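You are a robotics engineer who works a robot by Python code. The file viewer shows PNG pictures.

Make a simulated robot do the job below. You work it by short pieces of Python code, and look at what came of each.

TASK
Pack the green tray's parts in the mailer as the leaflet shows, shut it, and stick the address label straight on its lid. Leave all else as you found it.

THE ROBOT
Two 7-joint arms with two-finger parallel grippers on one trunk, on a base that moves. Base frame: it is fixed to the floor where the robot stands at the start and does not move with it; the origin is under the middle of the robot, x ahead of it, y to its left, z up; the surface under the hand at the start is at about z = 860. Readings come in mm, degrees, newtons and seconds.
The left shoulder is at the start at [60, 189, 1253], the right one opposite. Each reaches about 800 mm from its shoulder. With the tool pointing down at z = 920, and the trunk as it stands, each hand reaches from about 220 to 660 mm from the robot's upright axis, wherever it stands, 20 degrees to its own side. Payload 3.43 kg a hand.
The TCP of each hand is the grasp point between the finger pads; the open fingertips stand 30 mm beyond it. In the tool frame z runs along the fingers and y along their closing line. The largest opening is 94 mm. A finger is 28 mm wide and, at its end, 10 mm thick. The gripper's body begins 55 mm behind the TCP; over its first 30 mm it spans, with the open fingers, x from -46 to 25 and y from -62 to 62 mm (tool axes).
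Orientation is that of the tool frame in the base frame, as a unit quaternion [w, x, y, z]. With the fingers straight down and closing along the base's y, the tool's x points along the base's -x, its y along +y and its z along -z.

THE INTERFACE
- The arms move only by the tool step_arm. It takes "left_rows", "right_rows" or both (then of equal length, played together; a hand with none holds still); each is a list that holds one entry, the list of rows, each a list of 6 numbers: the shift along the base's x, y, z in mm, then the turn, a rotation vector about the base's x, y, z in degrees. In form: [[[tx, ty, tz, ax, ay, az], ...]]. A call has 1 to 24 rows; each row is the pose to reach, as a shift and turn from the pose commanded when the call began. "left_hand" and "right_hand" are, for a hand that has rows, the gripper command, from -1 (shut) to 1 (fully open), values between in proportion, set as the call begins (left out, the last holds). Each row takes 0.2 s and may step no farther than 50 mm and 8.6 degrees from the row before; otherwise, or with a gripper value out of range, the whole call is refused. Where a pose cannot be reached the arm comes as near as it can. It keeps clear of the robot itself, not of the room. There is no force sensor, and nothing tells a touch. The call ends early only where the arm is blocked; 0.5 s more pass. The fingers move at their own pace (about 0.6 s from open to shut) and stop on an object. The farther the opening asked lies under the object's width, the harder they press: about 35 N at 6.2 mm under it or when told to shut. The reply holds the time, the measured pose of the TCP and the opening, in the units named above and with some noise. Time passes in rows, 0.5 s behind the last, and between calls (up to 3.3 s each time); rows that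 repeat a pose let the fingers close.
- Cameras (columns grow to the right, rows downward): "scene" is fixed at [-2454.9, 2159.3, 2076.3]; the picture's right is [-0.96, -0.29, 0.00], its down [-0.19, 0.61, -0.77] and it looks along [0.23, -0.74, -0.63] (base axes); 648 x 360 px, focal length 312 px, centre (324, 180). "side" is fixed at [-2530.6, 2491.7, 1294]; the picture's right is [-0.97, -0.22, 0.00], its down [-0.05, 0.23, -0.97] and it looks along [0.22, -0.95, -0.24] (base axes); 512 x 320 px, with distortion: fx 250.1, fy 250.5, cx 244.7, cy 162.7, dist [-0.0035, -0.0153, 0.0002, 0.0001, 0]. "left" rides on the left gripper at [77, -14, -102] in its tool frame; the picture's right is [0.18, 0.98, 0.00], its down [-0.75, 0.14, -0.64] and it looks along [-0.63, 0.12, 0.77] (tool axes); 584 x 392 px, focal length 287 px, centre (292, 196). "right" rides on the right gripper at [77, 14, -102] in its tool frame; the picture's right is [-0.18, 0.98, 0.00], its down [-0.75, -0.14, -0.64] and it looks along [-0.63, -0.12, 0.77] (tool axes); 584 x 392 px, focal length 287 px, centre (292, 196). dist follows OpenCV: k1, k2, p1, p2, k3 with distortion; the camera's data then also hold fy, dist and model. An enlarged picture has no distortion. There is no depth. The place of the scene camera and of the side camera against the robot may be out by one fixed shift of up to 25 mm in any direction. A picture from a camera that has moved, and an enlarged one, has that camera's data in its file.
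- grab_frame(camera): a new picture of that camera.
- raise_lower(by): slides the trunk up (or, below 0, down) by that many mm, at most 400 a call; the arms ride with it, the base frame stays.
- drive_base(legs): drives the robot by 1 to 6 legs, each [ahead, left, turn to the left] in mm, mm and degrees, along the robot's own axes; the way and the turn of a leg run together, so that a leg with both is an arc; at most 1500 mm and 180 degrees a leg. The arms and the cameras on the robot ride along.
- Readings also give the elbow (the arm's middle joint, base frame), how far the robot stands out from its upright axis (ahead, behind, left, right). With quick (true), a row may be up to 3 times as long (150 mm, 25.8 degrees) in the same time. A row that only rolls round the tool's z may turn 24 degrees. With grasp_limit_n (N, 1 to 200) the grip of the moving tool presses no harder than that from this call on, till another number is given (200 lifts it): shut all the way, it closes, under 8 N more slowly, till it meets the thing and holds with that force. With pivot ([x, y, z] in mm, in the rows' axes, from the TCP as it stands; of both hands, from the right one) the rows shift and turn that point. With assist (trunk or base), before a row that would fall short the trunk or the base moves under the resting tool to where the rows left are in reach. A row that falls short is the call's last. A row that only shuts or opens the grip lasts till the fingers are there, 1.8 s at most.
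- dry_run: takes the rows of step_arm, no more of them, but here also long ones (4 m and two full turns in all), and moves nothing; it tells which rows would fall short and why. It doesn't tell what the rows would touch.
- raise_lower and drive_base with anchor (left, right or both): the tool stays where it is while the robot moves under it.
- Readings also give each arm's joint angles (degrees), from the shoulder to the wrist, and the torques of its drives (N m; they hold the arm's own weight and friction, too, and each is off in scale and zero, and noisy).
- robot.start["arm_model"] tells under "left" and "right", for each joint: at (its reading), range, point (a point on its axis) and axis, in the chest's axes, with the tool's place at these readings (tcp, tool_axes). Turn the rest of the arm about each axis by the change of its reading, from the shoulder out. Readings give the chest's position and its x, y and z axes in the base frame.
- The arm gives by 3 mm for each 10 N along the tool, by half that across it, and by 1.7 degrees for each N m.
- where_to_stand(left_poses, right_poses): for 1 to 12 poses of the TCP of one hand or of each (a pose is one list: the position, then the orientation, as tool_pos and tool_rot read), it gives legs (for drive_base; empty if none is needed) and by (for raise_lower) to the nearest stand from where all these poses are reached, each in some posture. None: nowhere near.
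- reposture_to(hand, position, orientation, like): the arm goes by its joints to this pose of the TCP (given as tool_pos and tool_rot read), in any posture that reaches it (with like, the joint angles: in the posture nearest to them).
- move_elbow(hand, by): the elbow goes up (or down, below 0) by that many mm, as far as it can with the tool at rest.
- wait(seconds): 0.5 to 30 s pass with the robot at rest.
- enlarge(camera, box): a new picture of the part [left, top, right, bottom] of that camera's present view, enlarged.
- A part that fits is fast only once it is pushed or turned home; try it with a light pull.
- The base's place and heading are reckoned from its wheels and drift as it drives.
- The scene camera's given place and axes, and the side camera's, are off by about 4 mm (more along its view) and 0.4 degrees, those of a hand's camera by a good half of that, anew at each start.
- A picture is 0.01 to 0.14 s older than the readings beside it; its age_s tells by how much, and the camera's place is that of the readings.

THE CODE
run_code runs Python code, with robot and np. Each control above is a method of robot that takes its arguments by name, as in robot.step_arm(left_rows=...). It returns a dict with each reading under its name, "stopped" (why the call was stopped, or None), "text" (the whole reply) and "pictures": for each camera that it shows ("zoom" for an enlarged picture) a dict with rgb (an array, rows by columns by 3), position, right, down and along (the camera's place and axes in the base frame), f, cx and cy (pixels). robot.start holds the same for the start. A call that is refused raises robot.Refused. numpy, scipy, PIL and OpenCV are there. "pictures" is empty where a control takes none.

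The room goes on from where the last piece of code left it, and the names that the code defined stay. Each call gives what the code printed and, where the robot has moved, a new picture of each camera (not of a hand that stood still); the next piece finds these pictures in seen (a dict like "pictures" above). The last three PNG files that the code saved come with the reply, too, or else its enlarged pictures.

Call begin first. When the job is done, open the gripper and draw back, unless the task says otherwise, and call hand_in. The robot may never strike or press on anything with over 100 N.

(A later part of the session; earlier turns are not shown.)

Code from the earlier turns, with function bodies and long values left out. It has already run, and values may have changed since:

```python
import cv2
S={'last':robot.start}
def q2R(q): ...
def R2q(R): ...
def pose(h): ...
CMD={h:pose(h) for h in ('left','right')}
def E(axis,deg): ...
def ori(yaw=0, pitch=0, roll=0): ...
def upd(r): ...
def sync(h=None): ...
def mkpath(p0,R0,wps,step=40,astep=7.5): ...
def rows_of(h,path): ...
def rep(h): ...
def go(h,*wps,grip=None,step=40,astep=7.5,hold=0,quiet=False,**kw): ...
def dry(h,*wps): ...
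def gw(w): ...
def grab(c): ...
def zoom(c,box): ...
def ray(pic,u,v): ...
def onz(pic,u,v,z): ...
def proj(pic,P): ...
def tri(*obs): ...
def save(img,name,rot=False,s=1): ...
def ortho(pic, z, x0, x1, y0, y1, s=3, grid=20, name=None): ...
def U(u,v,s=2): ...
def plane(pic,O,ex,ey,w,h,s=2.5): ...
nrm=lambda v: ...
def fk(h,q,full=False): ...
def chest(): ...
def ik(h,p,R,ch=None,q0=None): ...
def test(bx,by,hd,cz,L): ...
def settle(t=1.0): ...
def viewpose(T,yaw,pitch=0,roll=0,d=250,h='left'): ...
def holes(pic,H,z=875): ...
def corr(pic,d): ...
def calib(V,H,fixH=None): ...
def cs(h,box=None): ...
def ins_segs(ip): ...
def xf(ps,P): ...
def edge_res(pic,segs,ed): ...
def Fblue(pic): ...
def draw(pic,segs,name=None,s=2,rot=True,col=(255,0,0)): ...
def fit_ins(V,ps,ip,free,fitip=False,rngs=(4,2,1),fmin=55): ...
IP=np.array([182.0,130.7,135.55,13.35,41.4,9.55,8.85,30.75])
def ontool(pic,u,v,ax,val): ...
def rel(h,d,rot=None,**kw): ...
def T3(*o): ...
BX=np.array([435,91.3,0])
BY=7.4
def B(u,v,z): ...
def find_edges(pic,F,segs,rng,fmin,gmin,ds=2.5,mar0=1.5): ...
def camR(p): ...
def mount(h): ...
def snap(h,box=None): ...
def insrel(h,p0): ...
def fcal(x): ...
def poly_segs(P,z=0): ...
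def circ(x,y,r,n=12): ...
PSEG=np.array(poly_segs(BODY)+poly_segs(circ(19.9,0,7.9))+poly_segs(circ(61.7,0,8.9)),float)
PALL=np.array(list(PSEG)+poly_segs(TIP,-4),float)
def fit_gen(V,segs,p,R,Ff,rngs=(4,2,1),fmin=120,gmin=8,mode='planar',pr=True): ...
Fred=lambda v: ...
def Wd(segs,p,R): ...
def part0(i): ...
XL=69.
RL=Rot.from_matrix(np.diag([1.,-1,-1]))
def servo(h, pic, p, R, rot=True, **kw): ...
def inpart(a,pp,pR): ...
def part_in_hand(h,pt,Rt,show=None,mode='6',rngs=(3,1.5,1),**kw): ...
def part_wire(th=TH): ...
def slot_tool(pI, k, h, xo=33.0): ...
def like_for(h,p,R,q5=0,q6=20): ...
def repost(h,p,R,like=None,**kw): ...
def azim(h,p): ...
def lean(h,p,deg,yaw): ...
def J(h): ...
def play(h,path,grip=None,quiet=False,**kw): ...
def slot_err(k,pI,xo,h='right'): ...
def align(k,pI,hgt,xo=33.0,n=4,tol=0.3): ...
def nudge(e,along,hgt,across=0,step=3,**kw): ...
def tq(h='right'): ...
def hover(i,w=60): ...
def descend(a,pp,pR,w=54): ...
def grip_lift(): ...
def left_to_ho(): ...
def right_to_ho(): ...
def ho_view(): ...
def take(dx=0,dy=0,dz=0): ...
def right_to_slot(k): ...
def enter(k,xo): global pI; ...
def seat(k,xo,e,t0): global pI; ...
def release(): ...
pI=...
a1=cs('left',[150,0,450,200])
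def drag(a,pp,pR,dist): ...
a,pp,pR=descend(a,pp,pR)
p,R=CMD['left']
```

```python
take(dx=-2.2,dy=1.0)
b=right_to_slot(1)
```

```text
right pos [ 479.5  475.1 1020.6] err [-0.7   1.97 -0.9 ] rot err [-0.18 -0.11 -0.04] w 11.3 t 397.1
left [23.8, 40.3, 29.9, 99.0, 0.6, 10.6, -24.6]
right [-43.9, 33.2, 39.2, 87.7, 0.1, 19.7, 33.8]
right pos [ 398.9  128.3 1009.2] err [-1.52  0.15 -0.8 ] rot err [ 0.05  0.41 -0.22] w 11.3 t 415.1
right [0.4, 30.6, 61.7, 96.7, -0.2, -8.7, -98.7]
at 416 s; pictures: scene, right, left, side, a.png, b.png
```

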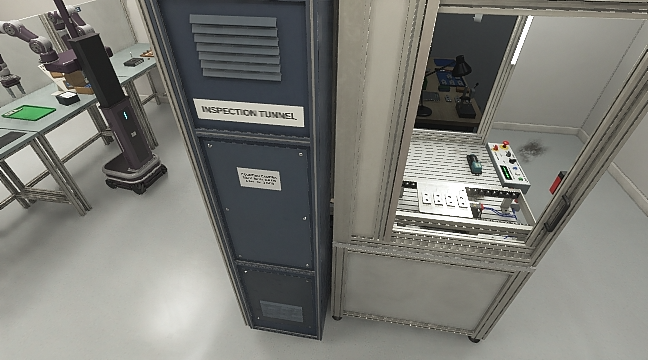

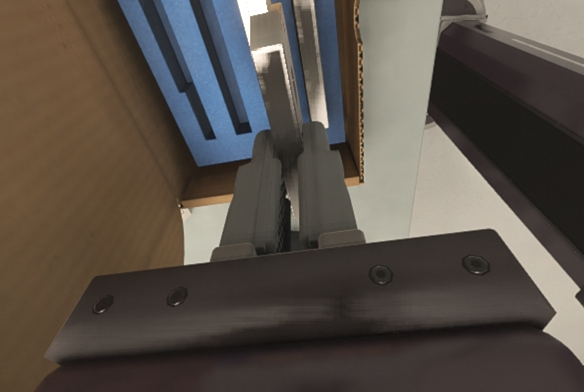

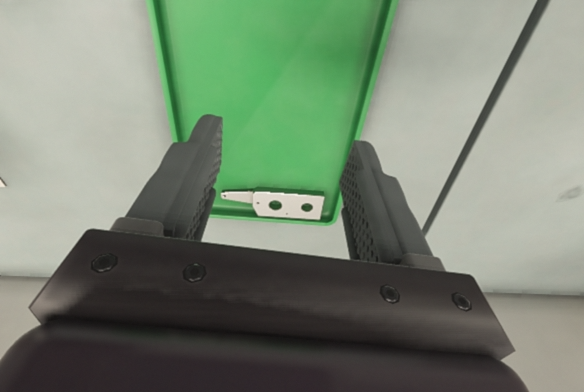

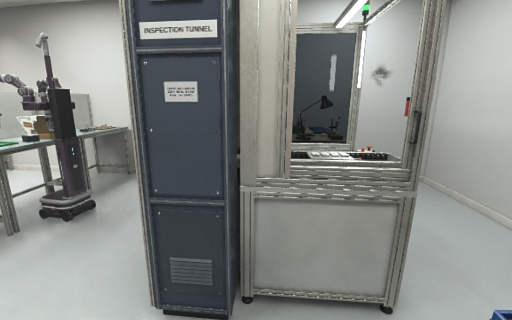

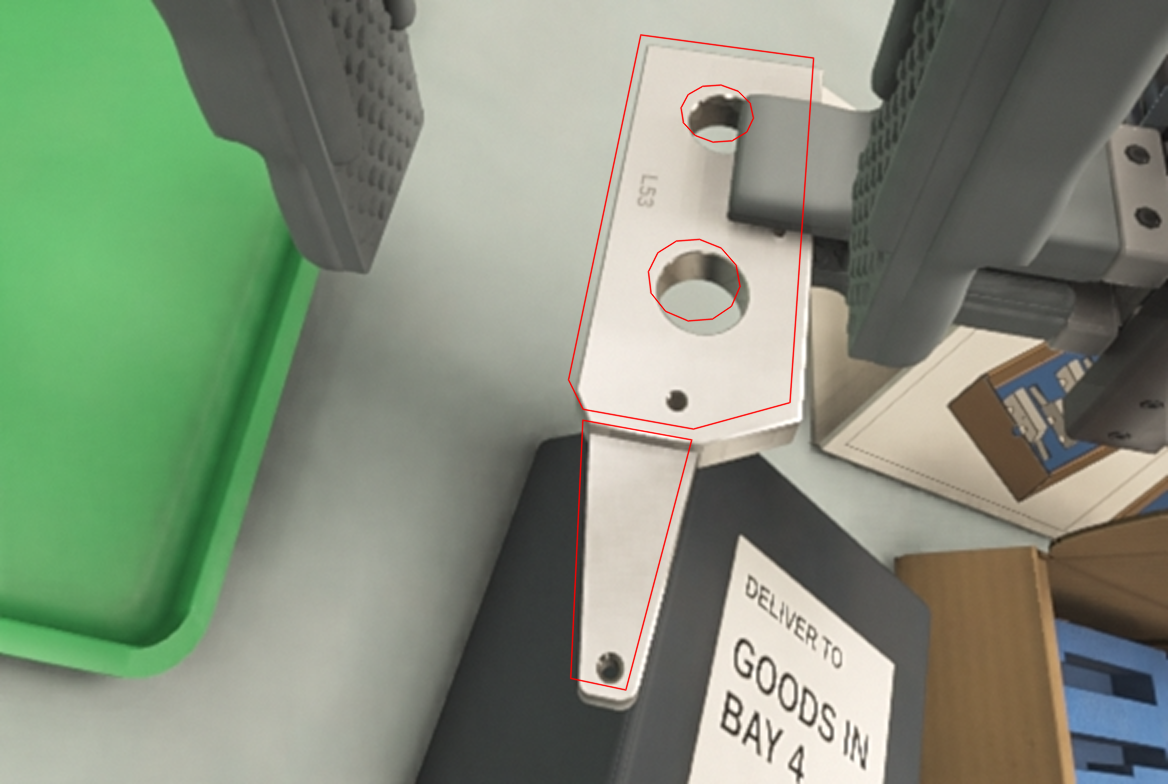

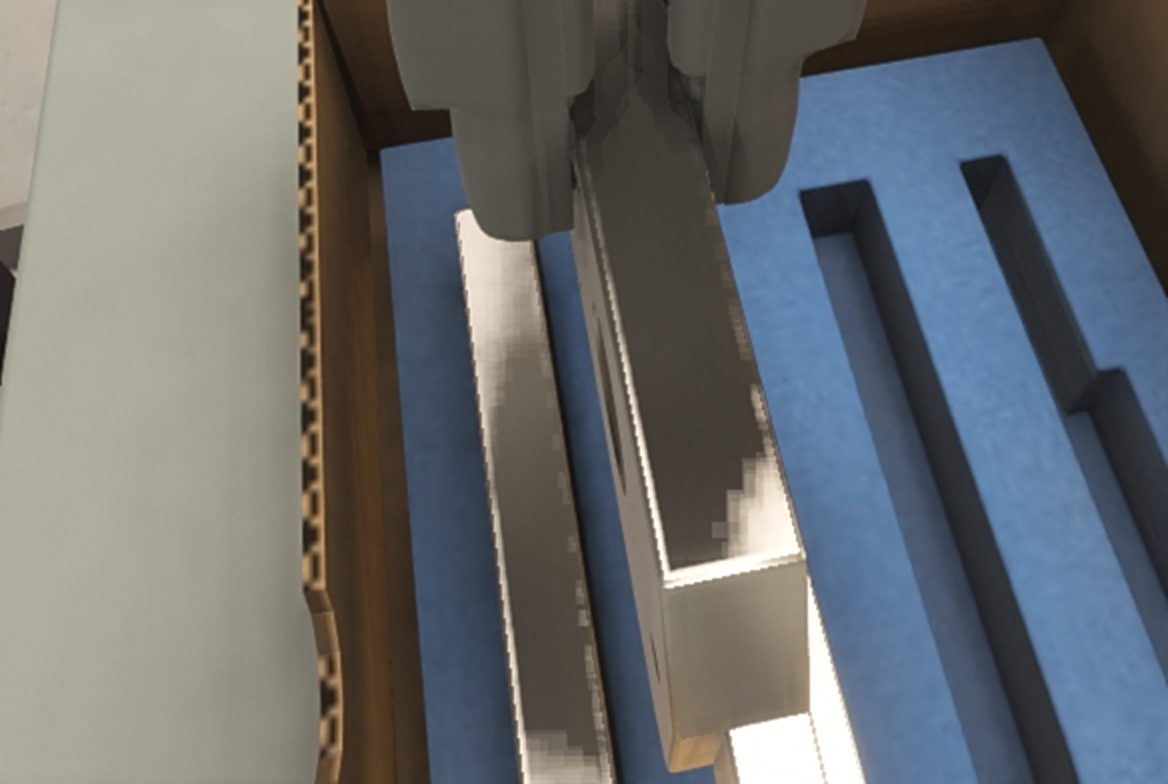

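```python
e,t0=enter(1,34.0)
```

```text
ins [434.48  94.87 892.   -81.08   0.     0.  ] n [241] med 0.09 
   along -6.21 across 45.10 h 62.37  rot [ 0.07  0.39 -0.28]
ins [433.7   93.69 890.74 -81.     0.     0.  ] n [225] med 0.08 
   along 0.36 across 0.42 h 30.95  rot [0.21 0.2  0.17]
ins [433.71  93.66 890.75 -81.     0.     0.  ] n [233] med 0.08 
   along 0.33 across 0.43 h 30.93  rot [0.21 0.2  0.16]
ins [434.36  93.67 891.   -81.18   0.     0.  ] n [177] med 0.06 
   along -0.37 across 0.29 h 7.85  rot [0.26 0.12 0.23]
ins [434.37  93.73 890.97 -81.14   0.     0.  ] n [193] med 0.07 
   along -0.29 across 0.28 h 7.88  rot [0.26 0.12 0.18]
ins [435.27  93.65 890.93 -81.16   0.     0.  ] n [147] med 0.05 
   along 1.82 across -0.33 h 2.36  rot [0.22 0.21 0.27]
ins [434.95  93.41 892.93 -81.08   0.     0.  ] n [191] med 0.06 
   along 1.49 across -0.12 h -2.06  rot [0.2  0.15 0.23]
[-0.18 -0.19  0.06  0.04  0.07  0.04  0.  ]
at 424 s; pictures: scene, right, side, a.png
```

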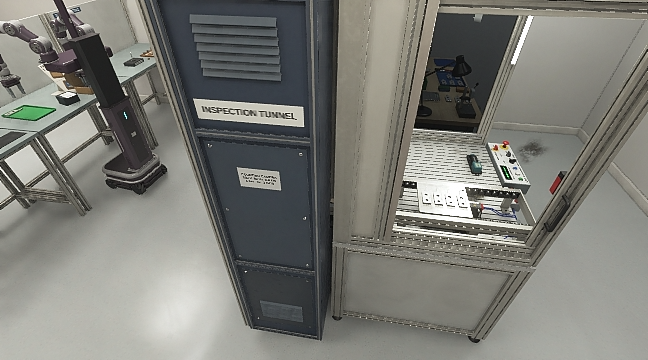

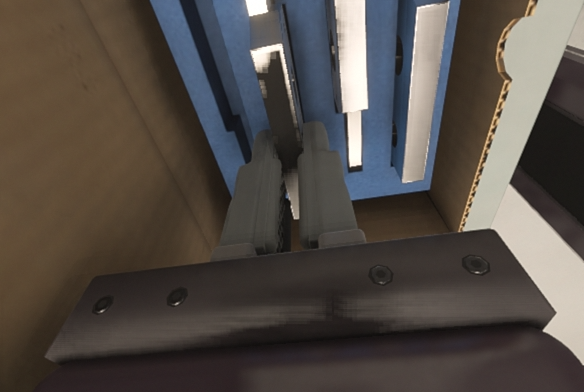

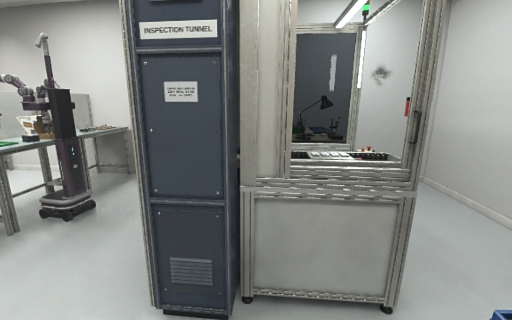

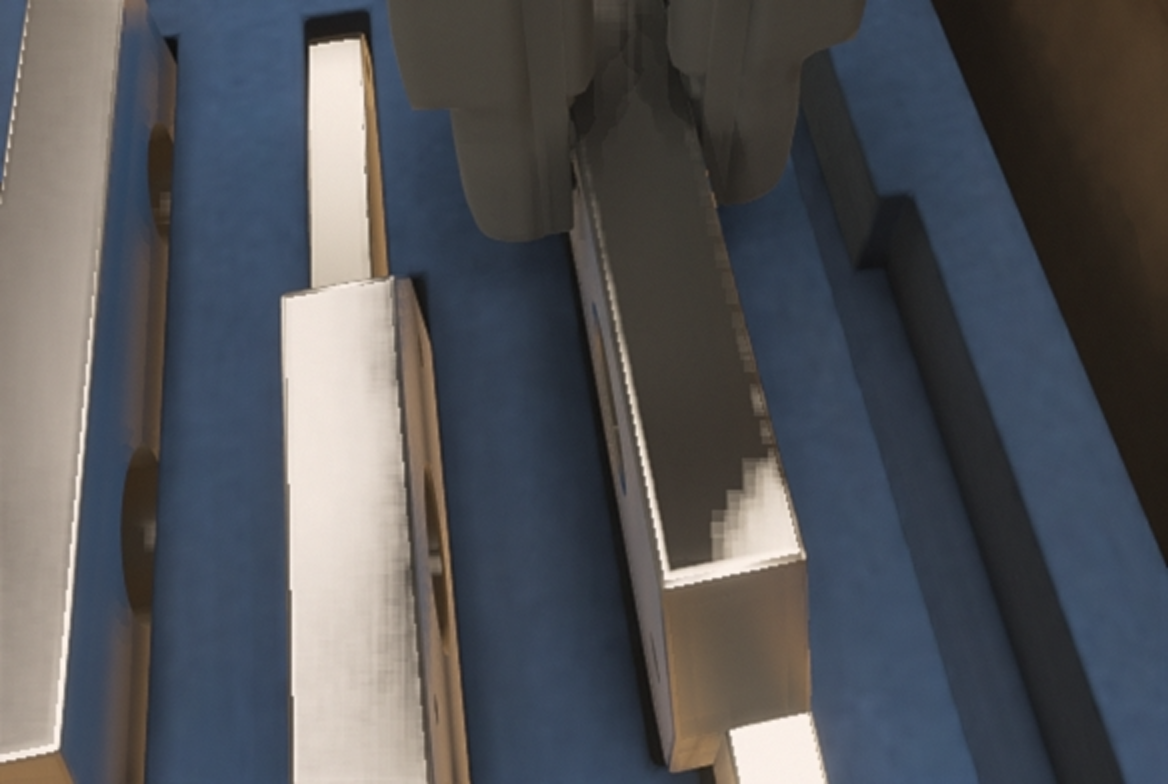

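```python
e=seat(1,34.0,e,t0)
if -e[2]<-19:
    release();go('right',(B(-10,20,1000),CMD['right'][1]),(B(-40,0,1080),CMD['right'][1]),(B(-70,0,1130),ori(7.4,12)),grip=None);rel('right',[0,0,0],grip=1,hold=2);settle(1)
    b=cs('right');pI,_=fit_ins([b],pI,IP,[0,1,2,3],fmin=35);bF=cs('right',[130,0,450,230]);save(bF,'b.png',True,2)
```

```text
ins [434.34  93.42 891.4  -81.11   0.     0.  ] n [168] med 0.05 
   along -0.18 across 0.18 h -3.72  rot [0.21 0.19 0.24]
ins [434.71  95.15 890.79 -81.19   0.     0.  ] n [125] med 0.05 
   along -0.47 across 0.27 h -7.03  rot [0.2  0.23 0.27]
[-0.16  0.    0.21 -0.07  0.05  0.02  0.  ]
ins [435.21  94.72 891.57 -81.13   0.     0.  ] n [171] med 0.05 
   along 0.31 across 0.31 h -14.24  rot [0.25 0.12 0.25]
[-0.04 -0.24  0.29  0.02  0.04 -0.01  0.  ]
ins [434.15  93.9  891.04 -81.15   0.     0.  ] n [165] med 0.05 
   along -0.51 across 0.48 h -18.92  rot [0.23 0.09 0.27]
[-0.12 -0.48  0.34 -0.06  0.04  0.    0.03]
ins [433.76  94.36 892.86 -81.18   0.     0.  ] n [145] med 0.04 
   along -0.68 across -0.31 h -20.71  rot [0.26 0.26 0.16]
[-0.19 -0.45  0.29 -0.35  0.06 -0.15 -0.11]
right pos [ 365.4   84.3 1127.6] err [-0.18  2.02 -2.4 ] rot err [-0.4   0.23  1.78] w 18.3 t 437.2
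right pos [ 364.8   83.3 1127.4] err [-0.78  1.02 -2.6 ] rot err [-0.31 -0.    2.14] w 93.9 t 438.3
ins [434.12  93.4  893.16 -81.03   0.     0.  ] n [534] med 0.22
at 439 s; pictures: scene, right, side, a.png, b.png
```

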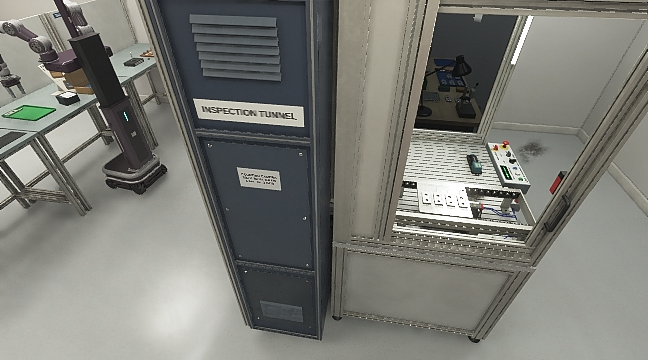

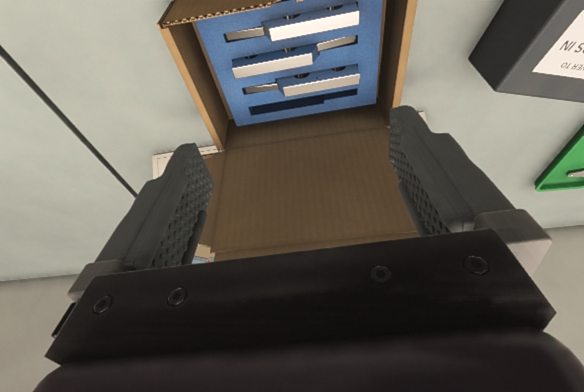

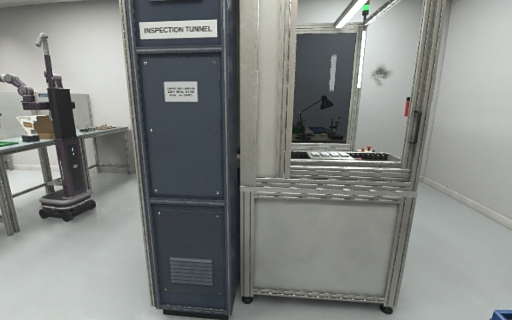

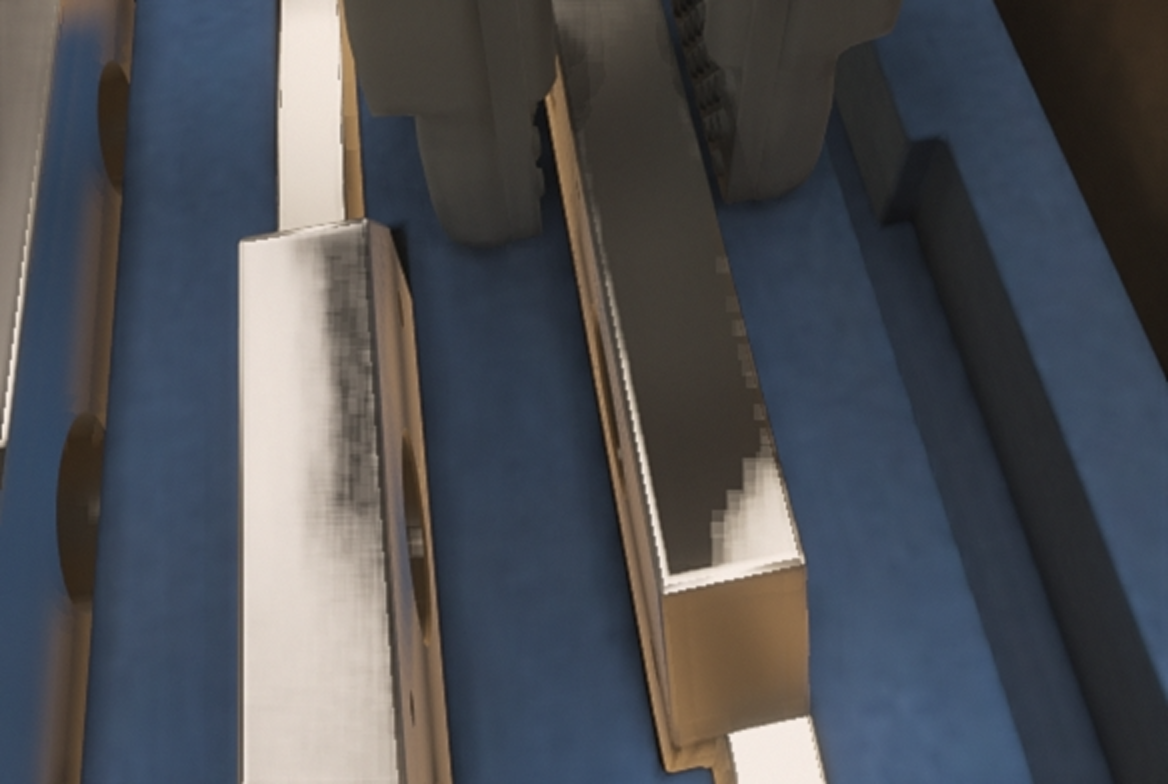

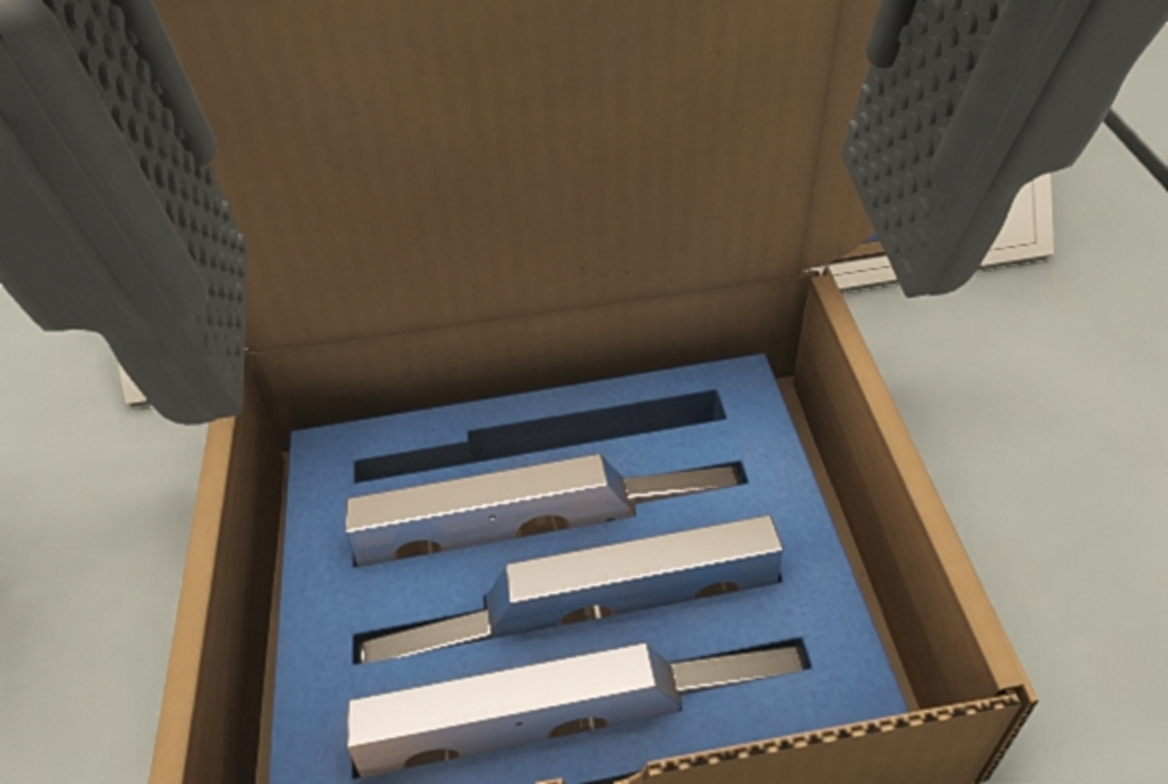

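```python
go('right',(B(-20,0,1180),ori(7.4,12)),(B(10,0,1260),ori(7.4,12)));J('right')
go('left',([470,520,1120],ori(-30,0)),(B(20,290,1170),ori(-70,15)),grip=1);J('left');settle(1)
LR=cs('right');LL=cs('left');save(LR,'a.png',True,2);save(LL,'b.png',True,2)
```

```text
STOP None | time: 439.7
left_tool_pos: [489.6, 648.6, 1061.1]
left_tool_rot: [0.002, 0.001, 1.0, 0.0]
left_gripper_width: 64.2
left_joint angles: [23.7, 43.2, 28.9, 98.3, 0.6, 9.3, -24.6]
left_joint torques: [0.19, -15.64, -5.85, -1.26, -0.01, 0.02, -0.04]
left_elbow: [412.8, 616.5, 1526.3]
right_tool_pos: [367.4, 84.6, 1129.4]
right_tool_rot: [0.104, -0.083, 0.991, 0.006]
right_gripper_width: 93.9
right_joint angles: [18.9, 15.8, 43.0, 135.7, -12.5, -25.9, -16.4]
right_joint torques: [-0.12, -7.29, -5.16, -0.33, -0.06, -0.18, 0.07]
right_elbow: [355.6, 66.7, 1601.7]
right hand out of reach, approached as
right pos [ 367.4   84.6 1129.4] err [ -77.52   -7.99 -130.6 ] rot err [-0.31 -0.    2.14] w 93.9 t 439.7
right [18.9, 15.8, 43.0, 135.7, -12.5, -25.9, -16.4]
Traceback (most recent call last):
  File "code77", line 2, in <module>
    go('right',(B(-20,0,1180),ori(7.4,12)),(B(10,0,1260),ori(7.4,12)));J('right')
    ~~^^^^^^^^^^^^^^^^^^^^^^^^^^^^^^^^^^^^^^^^^^^^^^^^^^^^^^^^^^^^^^^^
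  File "code3", line 59, in go
    return play(h,path,grip,quiet,**kw)
  File "code59", line 5, in play
    if not S['ok']: J(h); raise RuntimeError('move stopped')
                          ^^^^^^^^^^^^^^^^^^^^^^^^^^^^^^^^^^
RuntimeError: move stopped
at 440 s; pictures: scene, side
```

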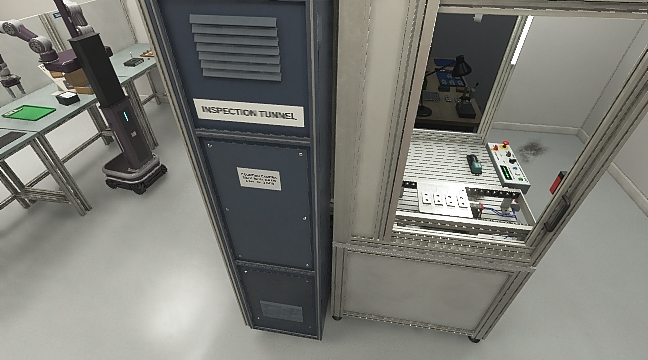

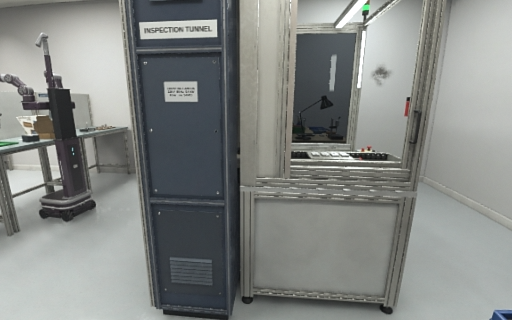

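```python
print(S['last']['text'][580:1100])
dry('right',(B(-20,0,1120),ori(9,5)),(B(-10,0,1180),ori(7.4,8)),(B(10,0,1260),ori(7.4,12)))
```

```text
reach, approached as far as the arm can: row 1 (row 1: the arm would meet the robot's body; short by 33.0 mm and 0.0 degrees)
right joints allow a turn about the tool's z of: [0.0, -190.0]
trunk travel left (down, up): [-968.0, 22.0]
robot x, y, heading: [107.7, 320.0, -0.0]
stands out: [431.0, 247.0, 378.0, 311.0]
chest position: [111.3, 318.3, 1395.8]
chest axes: [[1.0, 0.003, -0.0013], [-0.003, 1.0, -0.0003], [0.0013, 0.0003, 1.0]]
right hand would fall short: row 1, 2, 3 (row 1: the arm would meet the robot's body; short by 49.0 mm and 7.0 degrees; another posture of the arm reaches the last pose; with assist the robot looks for a place from which the rows are in reach)
at 440 s; pictures: scene, side
```

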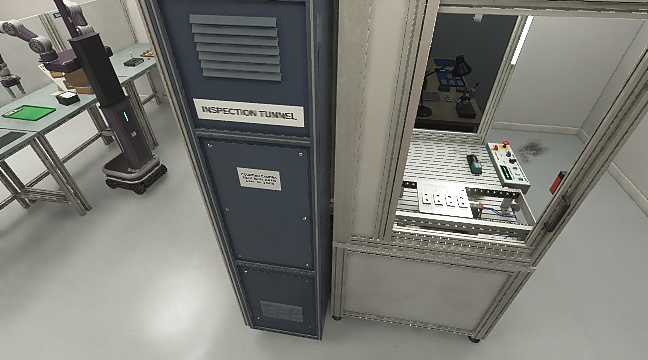

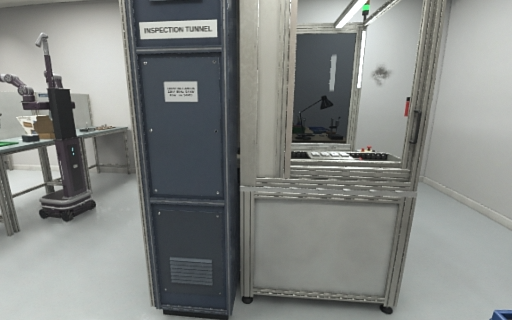

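```python
p,R=CMD['right']
for d,rot in [([10,0,0],[0,0,0]),([30,0,0],[0,0,0]),([5,0,-5],[0,0,0]),([0,0,0],[0,0,7]),([5,0,-10],[0,2,7]),([0,0,0],[0,5,0]),([0,-20,0],[0,0,0]),([0,0,20],[0,0,0]),([0,0,-20],[0,0,0])]:
    print(d,rot,robot.dry_run(right_rows=[[d+rot]])['text'][:150])
```

```text
[10, 0, 0] [0, 0, 0] every row is in reach
[30, 0, 0] [0, 0, 0] every row is in reach
[5, 0, -5] [0, 0, 0] every row is in reach
[0, 0, 0] [0, 0, 7] every row is in reach
[5, 0, -10] [0, 2, 7] every row is in reach
[0, 0, 0] [0, 5, 0] every row is in reach
[0, -20, 0] [0, 0, 0] every row is in reach
[0, 0, 20] [0, 0, 0] every row is in reach
[0, 0, -20] [0, 0, 0] every row is in reach
at 440 s; pictures: scene, side
```

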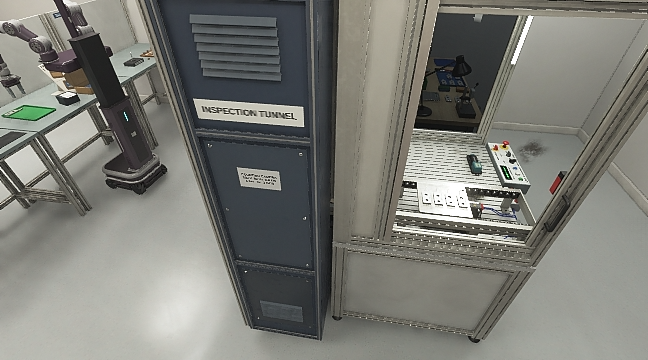

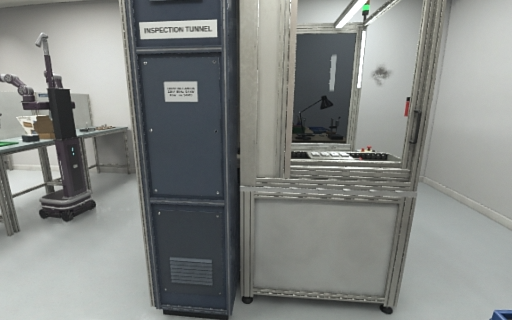

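```python
go('right',(B(-30,0,1135),E('z',10)*R),(B(-10,0,1200),ori(17,8)),(B(10,-10,1260),ori(17,8)));J('right')
go('left',([470,520,1120],ori(-30,0)),(B(20,290,1170),ori(-70,15)),grip=1);J('left');settle(1)
LR=cs('right');LL=cs('left');save(LR,'a.png',True,2);save(LL,'b.png',True,2)
```

```text
STOP None | time: 441.2
left_tool_pos: [489.6, 648.5, 1061.1]
left_tool_rot: [0.002, 0.001, 1.0, 0.0]
left_gripper_width: 64.2
left_joint angles: [23.7, 43.2, 29.0, 98.4, 0.7, 9.2, -24.7]
left_joint torques: [0.24, -16.22, -5.8, -1.06, 0.05, -0.07, -0.08]
left_elbow: [413.3, 616.7, 1526.8]
right_tool_pos: [422.4, 88.5, 1194.0]
right_tool_rot: [0.072, -0.15, 0.986, 0.01]
right_gripper_width: 93.9
right_joint angles: [12.9, 25.4, 2.2, 147.9, -55.5, -5.1, 25.7]
right_joint torques: [0.33, -9.2, -4.64, -1.82, 0.1, -0.2, 0.01]
right_elbow: [339.0, 93.2, 1660.0]
right hand out of reach, approached as far as the
right pos [ 422.4   88.5 1194. ] err [-23.8    5.83 -66.  ] rot err [-0.   -0.35  0.29] w 93.9 t 441.2
right [12.9, 25.4, 2.2, 147.9, -55.5, -5.1, 25.7]
Traceback (most recent call last):
  File "code80", line 2, in <module>
    go('right',(B(-30,0,1135),E('z',10)*R),(B(-10,0,1200),ori(17,8)),(B(10,-10,1260),ori(17,8)));J('right')
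    ~~^^^^^^^^^^^^^^^^^^^^^^^^^^^^^^^^^^^^^^^^^^^^^^^^^^^^^^^^^^^^^^^^^^^^^^^^^^^^^^^^^^^^^^^^^^
  File "code3", line 59, in go
    return play(h,path,grip,quiet,**kw)
  File "code59", line 5, in play
    if not S['ok']: J(h); raise RuntimeError('move stopped')
                          ^^^^^^^^^^^^^^^^^^^^^^^^^^^^^^^^^^
RuntimeError: move stopped
at 441 s; pictures: scene, right, side
```

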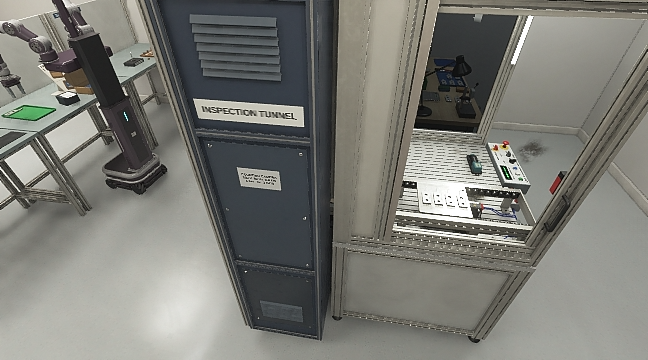

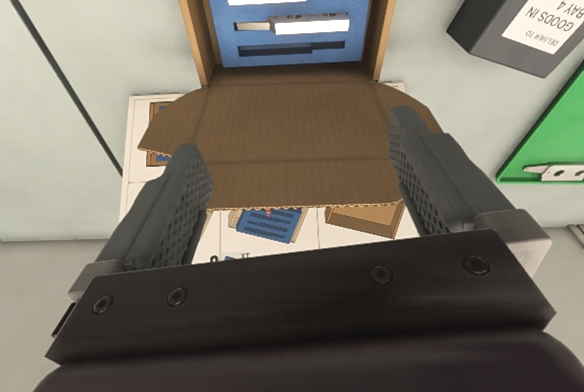

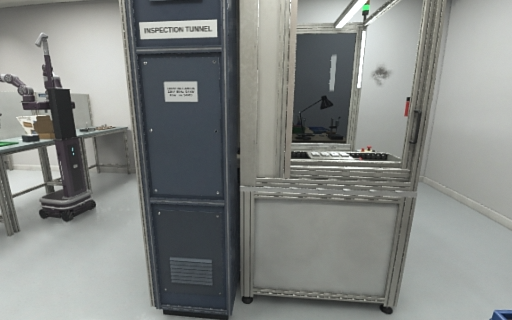

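```python
go('right',(CMD['right'][0]+[3,0,-8],ori(17,8)),grip=-1,hold=3);J('right')
go('left',([470,520,1120],ori(-30,0)),(B(40,300,1170),ori(-75,12)),grip=1);J('left');settle(1)
LR=cs('right',[110,0,480,248]);LL=cs('left',[120,0,480,242]);save(LR,'a.png',True,2);save(LL,'b.png',True,2)
```

```text
right pos [ 427.4   88.8 1184.4] err [ 2.   0.3 -1.6] rot err [ 0.47  0.54 -0.13] w 0.1 t 442.3
right [12.7, 27.3, 3.0, 146.1, -54.7, -5.2, 25.6]
left pos [ 435.   393.9 1169.9] err [-1.03 -0.05 -0.1 ] rot err [-0.06  0.18  0.02] w 94.1 t 445.4
left [-15.9, -4.1, 60.4, 103.5, 37.0, 17.4, -94.5]
at 446 s; pictures: scene, right, left, side, a.png, b.png
```

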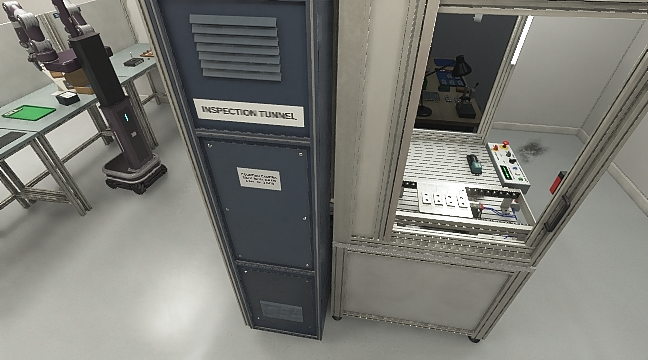

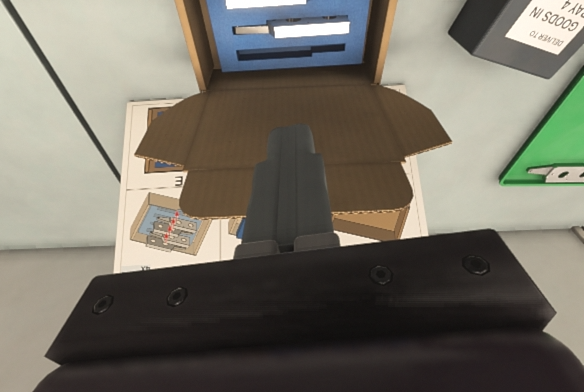

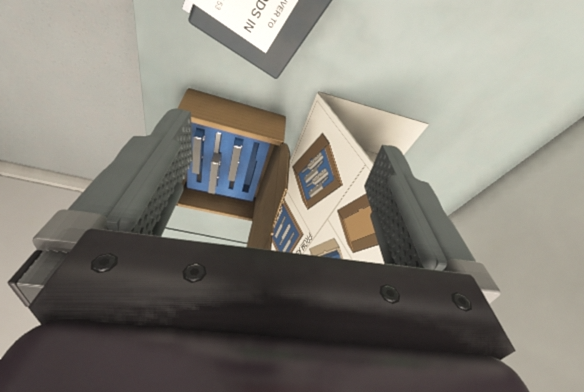

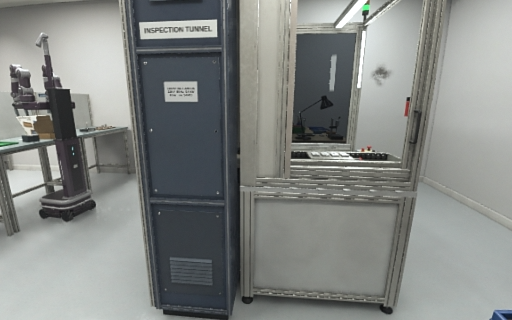

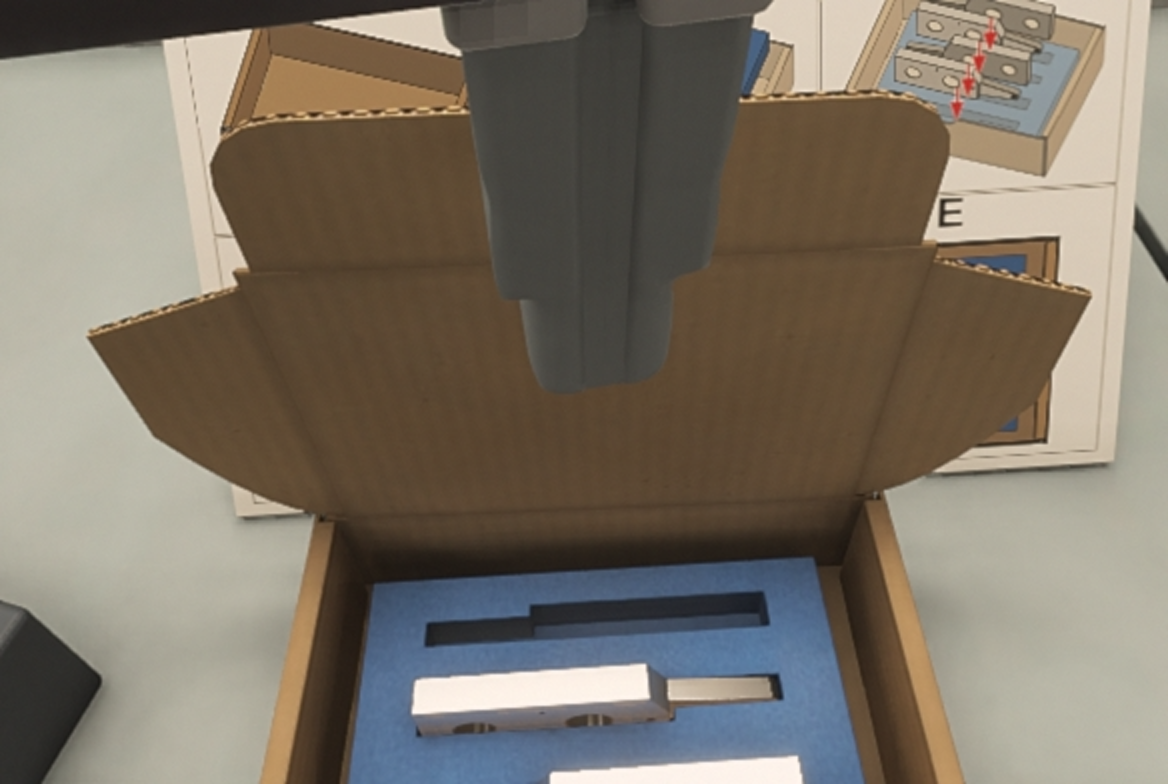

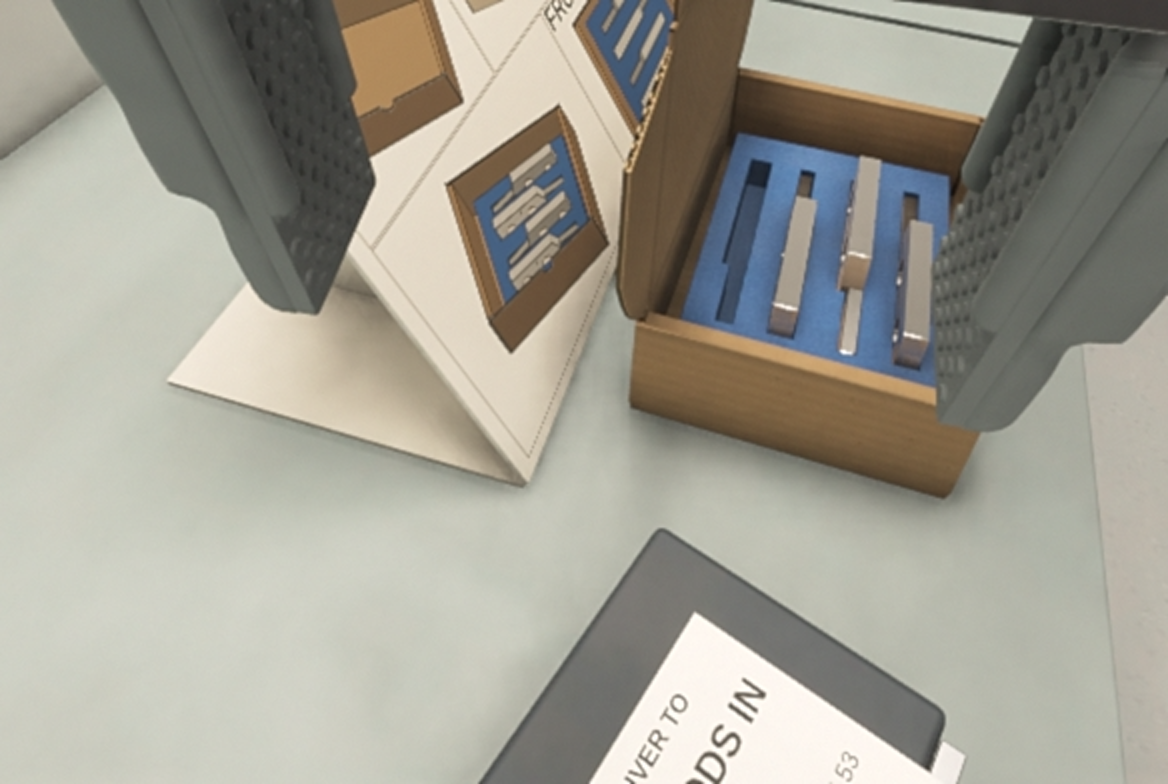

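```python
def toB(P): return E('z',-BY).apply(np.array(P)-BX)
P,e=T3((LR,89,335),(LL,627,170));print(toB(P),e)
P,e=T3((LR,316,517),(LL,637,322));print('BL out top',toB(P),e)
print('BL bottom',toB(onz(LL,*U(630,405),860)),'FL bottom',toB(onz(LL,*U(947,497),860)))
print('leaflet corner',toB(onz(LL,*U(525,486),860)),toB(onz(LR,*U(237,519),860)),toB(onz(LR,*U(1114,463),860)))
for uv in[(316,518),(335,520),(866,501),(885,500)]: print(toB(onz(LR,*U(*uv),927)))
print('ins',toB(pI[:3]))
```

```text
[  76.81  155.8  1046.9 ] [0.5, 0.5]
BL out top [ 77.61 114.86 923.52] [1.0, 1.0]
BL bottom [ 78.89 113.49 860.  ] FL bottom [-75.49 114.54 860.  ]
leaflet corner [112.21 172.1  860.  ] [108.61 174.56 860.  ] [ 121.78 -247.4   860.  ]
[ 74.36 113.69 927.  ]
[ 73.26 105.91 927.  ]
[  73.62 -104.51  927.  ]
[  73.77 -112.04  927.  ]
ins [ -0.6    2.2  893.16]
at 446 s; pictures: none, as the robot has not moved
```

```python
ex=E('z',BY).apply([0,-1,0]);up=E('z',BY).apply([np.sin(np.radians(1.5)),0,np.cos(np.radians(1.5))])
O=B(74.5,180,925)+up*230
im=plane(LR,O,ex,-up,360,250,3).copy()
for v in range(-180,181,20):
    c=(180-v)*3;cv2.line(im,(c,0),(c,750),(255,80,80),1);cv2.putText(im,str(v),(c+2,12),0,.4,(255,255,0),1)
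for s_ in range(-20,231,20):
    r=(230-s_)*3;cv2.line(im,(0,r),(1080,r),(255,80,80),1);cv2.putText(im,str(s_),(2,r-2),0,.4,(255,255,0),1)
save(im,'a.png')
```

```text
at 446 s; pictures: a.png
```

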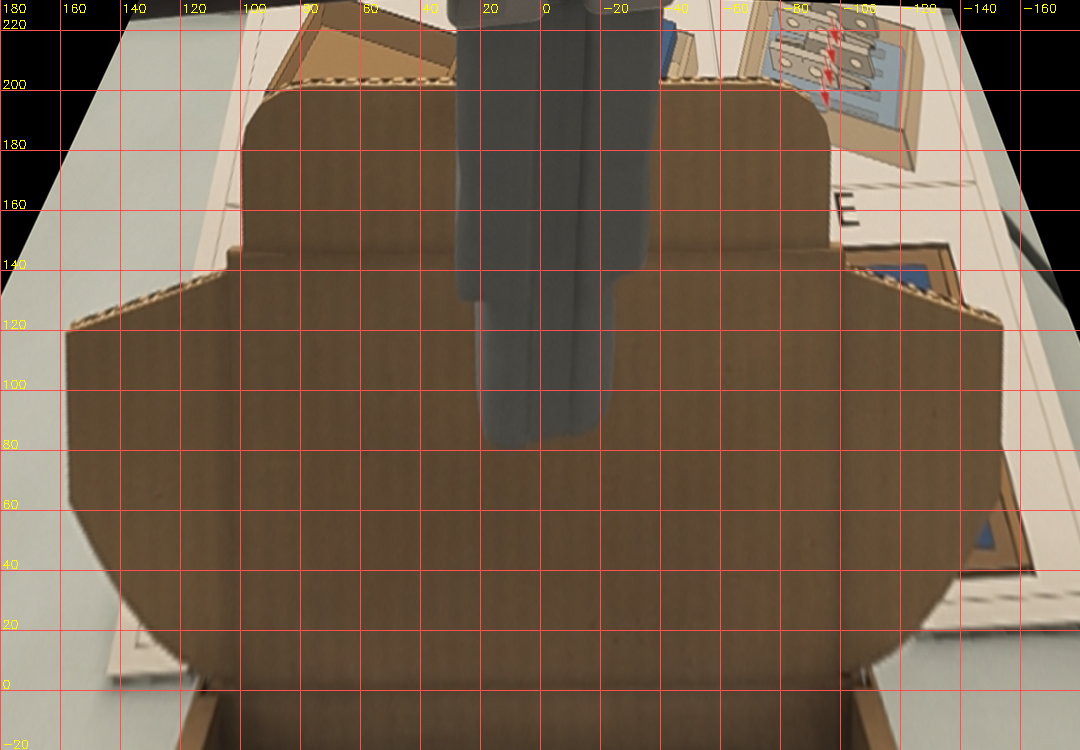

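```python
HU,HZ=75.,926.
def lidpt(th,s,n=0,v=1):
    # th: opening angle from shut (90 upright); s along the lid; n towards the inner side
    t=np.radians(th);return B(HU-s*np.cos(t)+n*(-np.sin(t)),v,HZ+s*np.sin(t)-n*np.cos(t))
Rpush=ori(BY,15)
def tipat(P,R,loc=(0,0,30)): return np.array(P)-R.apply(loc)
edge=(-14,0,30)
go('right',(B(0,0,1120),ori(BY+5,12)),(tipat(lidpt(90,128,12),Rpush,edge),Rpush),step=25);J('right')
go('right',*[(tipat(lidpt(t,128,0),Rpush,edge),Rpush) for t in range(92,133,4)],step=15);settle(1)
box=[150,60,420,242]
l1=cs('left',box)
go('right',*[(tipat(lidpt(t,128,0),Rpush,edge),Rpush) for t in range(128,80,-6)],step=15);settle(1.5)
l2=cs('left',box)
save(l1,'a.png',True,2);save(l2,'b.png',True,2)
```

```text
right pos [ 478.8   98.4 1077.8] err [ 2.56  0.74 -1.55] rot err [ 0.18  0.16 -0.09] w 0.1 t 448.6
right [8.8, 23.0, 45.9, 111.0, -17.1, -14.9, 1.2]
right pos [ 573.6  111.7 1046.4] err [ 0.53  1.46 -0.08] rot err [ 0.41  0.18 -0.06] w 0.1 t 451.4
right pos [ 480.4   98.3 1077.8] err [ 1.12  0.24 -1.24] rot err [ 0.21  0.04 -0.2 ] w 0.1 t 454.4
at 456 s; pictures: scene, right, side, a.png, b.png
```

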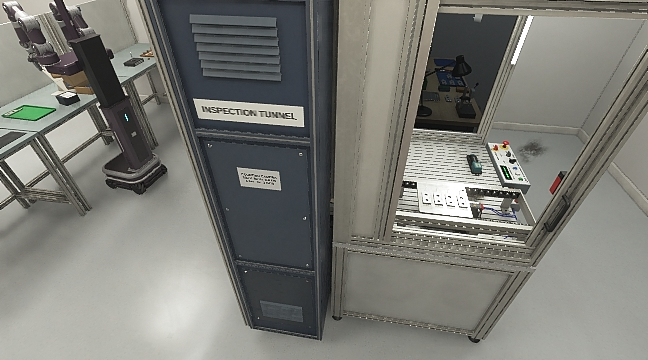

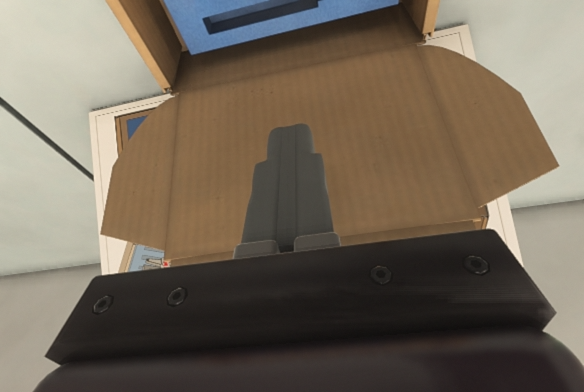

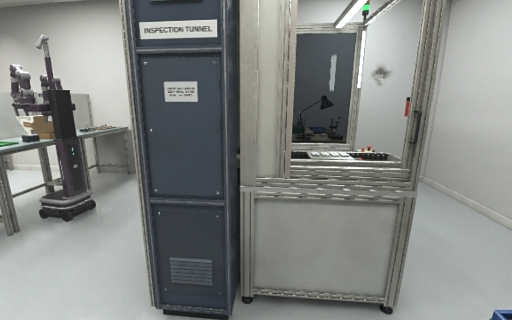

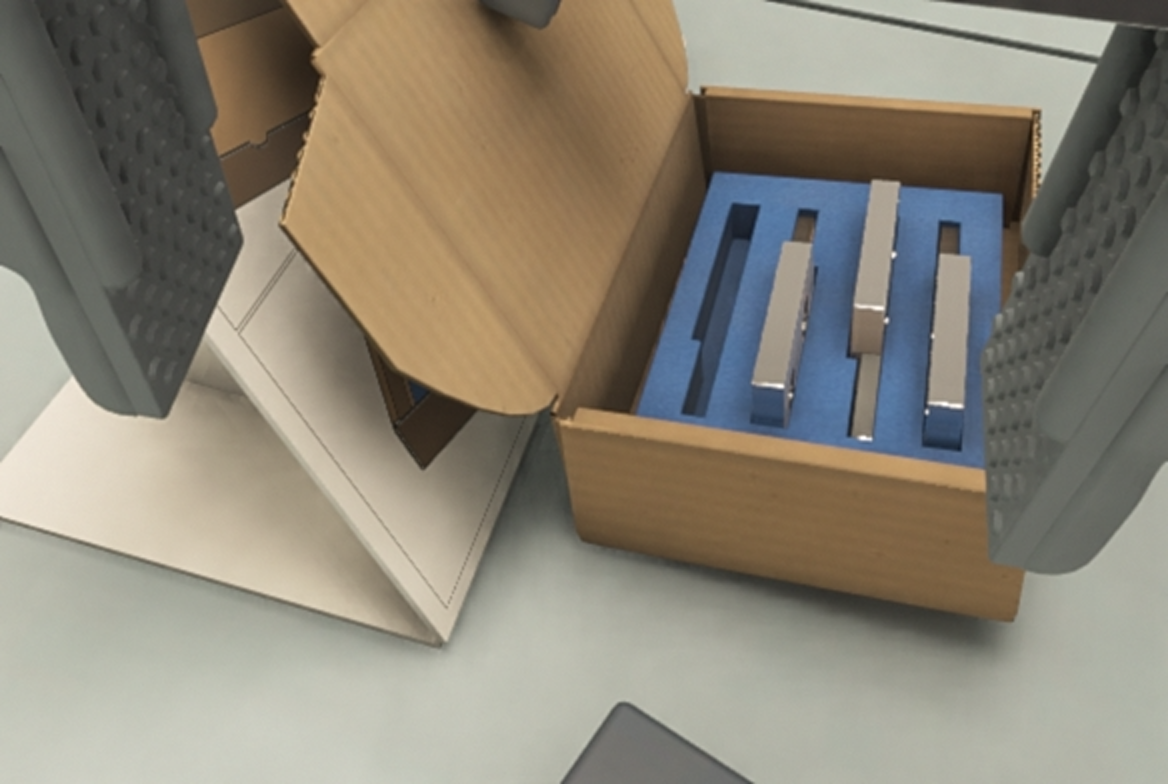

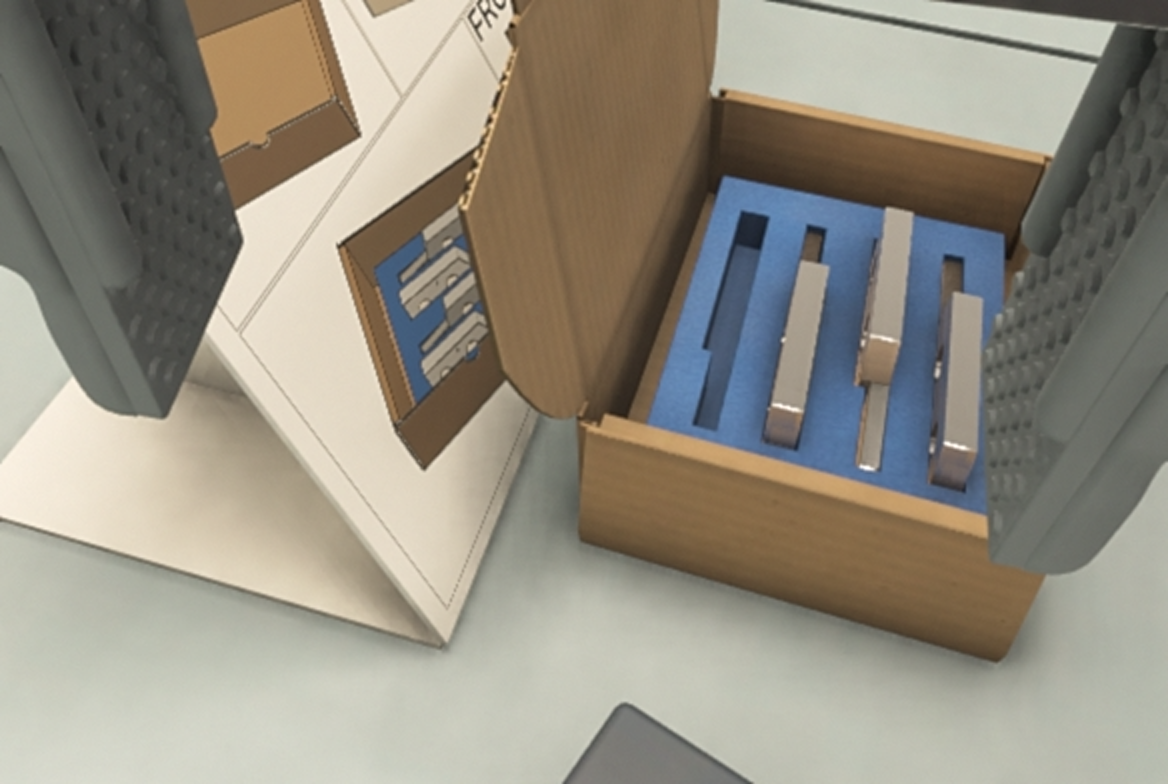

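```python
def onv(pic,u,v,val,ax=1):
    o,d=ray(pic,*U(u,v));o=toB(o);d=E('z',-BY).apply(d);return o+d*(val-o[ax])/d[ax]
for l,tip,bl,fb,bb in[(l1,(283,224),(555,416),(1014,621),(581,539)),(l2,(461,207),(582,421),(1001,661),(581,539))]:
    T_=onv(l,*tip,156);H_=onv(l,*bl,114);F_=onv(l,*fb,114);K_=onv(l,*bb,114)
    print(T_,H_,F_,K_,'lid',np.degrees(np.arctan2(T_[2]-H_[2],-(T_[0]-H_[0]))),'tilt',np.degrees(np.arctan2(F_[2]-K_[2],K_[0]-F_[0])))
```

```text
[ 163.1   156.   1023.52] [ 91.5  114.   924.42] [-73.55 114.   882.47] [ 78.74 114.   860.25] lid 125.85076789409129 tilt 8.297898295387911
[ 109.8   156.   1046.32] [ 83.18 114.   927.78] [-72.32 114.   861.71] [ 80.23 114.   863.08] lid 102.65798306871318 tilt -0.512761948474768
at 456 s; pictures: none, as the robot has not moved
```

```python
f=cs('right')
for n,uv in [('rail low L',(187,323)),('rail low R',(980,229)),('rail up L',(57,159)),('rail up R',(1077,70)),('hous L',(0,45)),('hous R',(1103,0))]:
    print(n,[ontool(f,*U(*uv),0,x) for x in (20,25)],ontool(f,*U(*uv),2,-55))
save(cs('left',[0,120,584,392]),'b.png',True,1)
go('left',(B(20,280,1150),ori(-83,40)));settle(.5);J('left')
l3=cs('left',[170,60,410,230]);save(l3,'a.png',True,2)
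```

```text
rail low L [array([ 20.  ,  47.5 , -51.98]), array([ 25.  ,  44.28, -56.09])] [ 23.68  45.13 -55.  ]
rail low R [array([ 20.  , -49.74, -52.02]), array([ 25.  , -43.89, -56.13])] [ 23.63 -45.49 -55.  ]
rail up L [array([ 20.  ,  48.29, -71.12]), array([ 25.  ,  44.99, -73.45])] [-14.66  71.17 -55.  ]
rail up R [array([ 20.  , -49.48, -71.43]), array([ 25.  , -43.65, -73.73])] [-15.79 -91.2  -55.  ]
hous L [array([ 20.  ,  46.54, -79.76]), array([ 25.  ,  43.4 , -81.28])] [-61.49  97.66 -55.  ]
hous R [array([ 20.  , -47.49, -77.82]), array([ 25.  , -41.84, -79.52])] [ -47.09 -123.2   -55.  ]
left pos [ 418.3  371.2 1150.6] err [-0.47 -0.34  0.6 ] rot err [-0.18  0.05  0.05] w 94.1 t 457.1
left [-1.3, -12.2, 77.9, 98.4, 79.4, 40.4, -155.3]
at 458 s; pictures: scene, left, side, b.png, a.png
```

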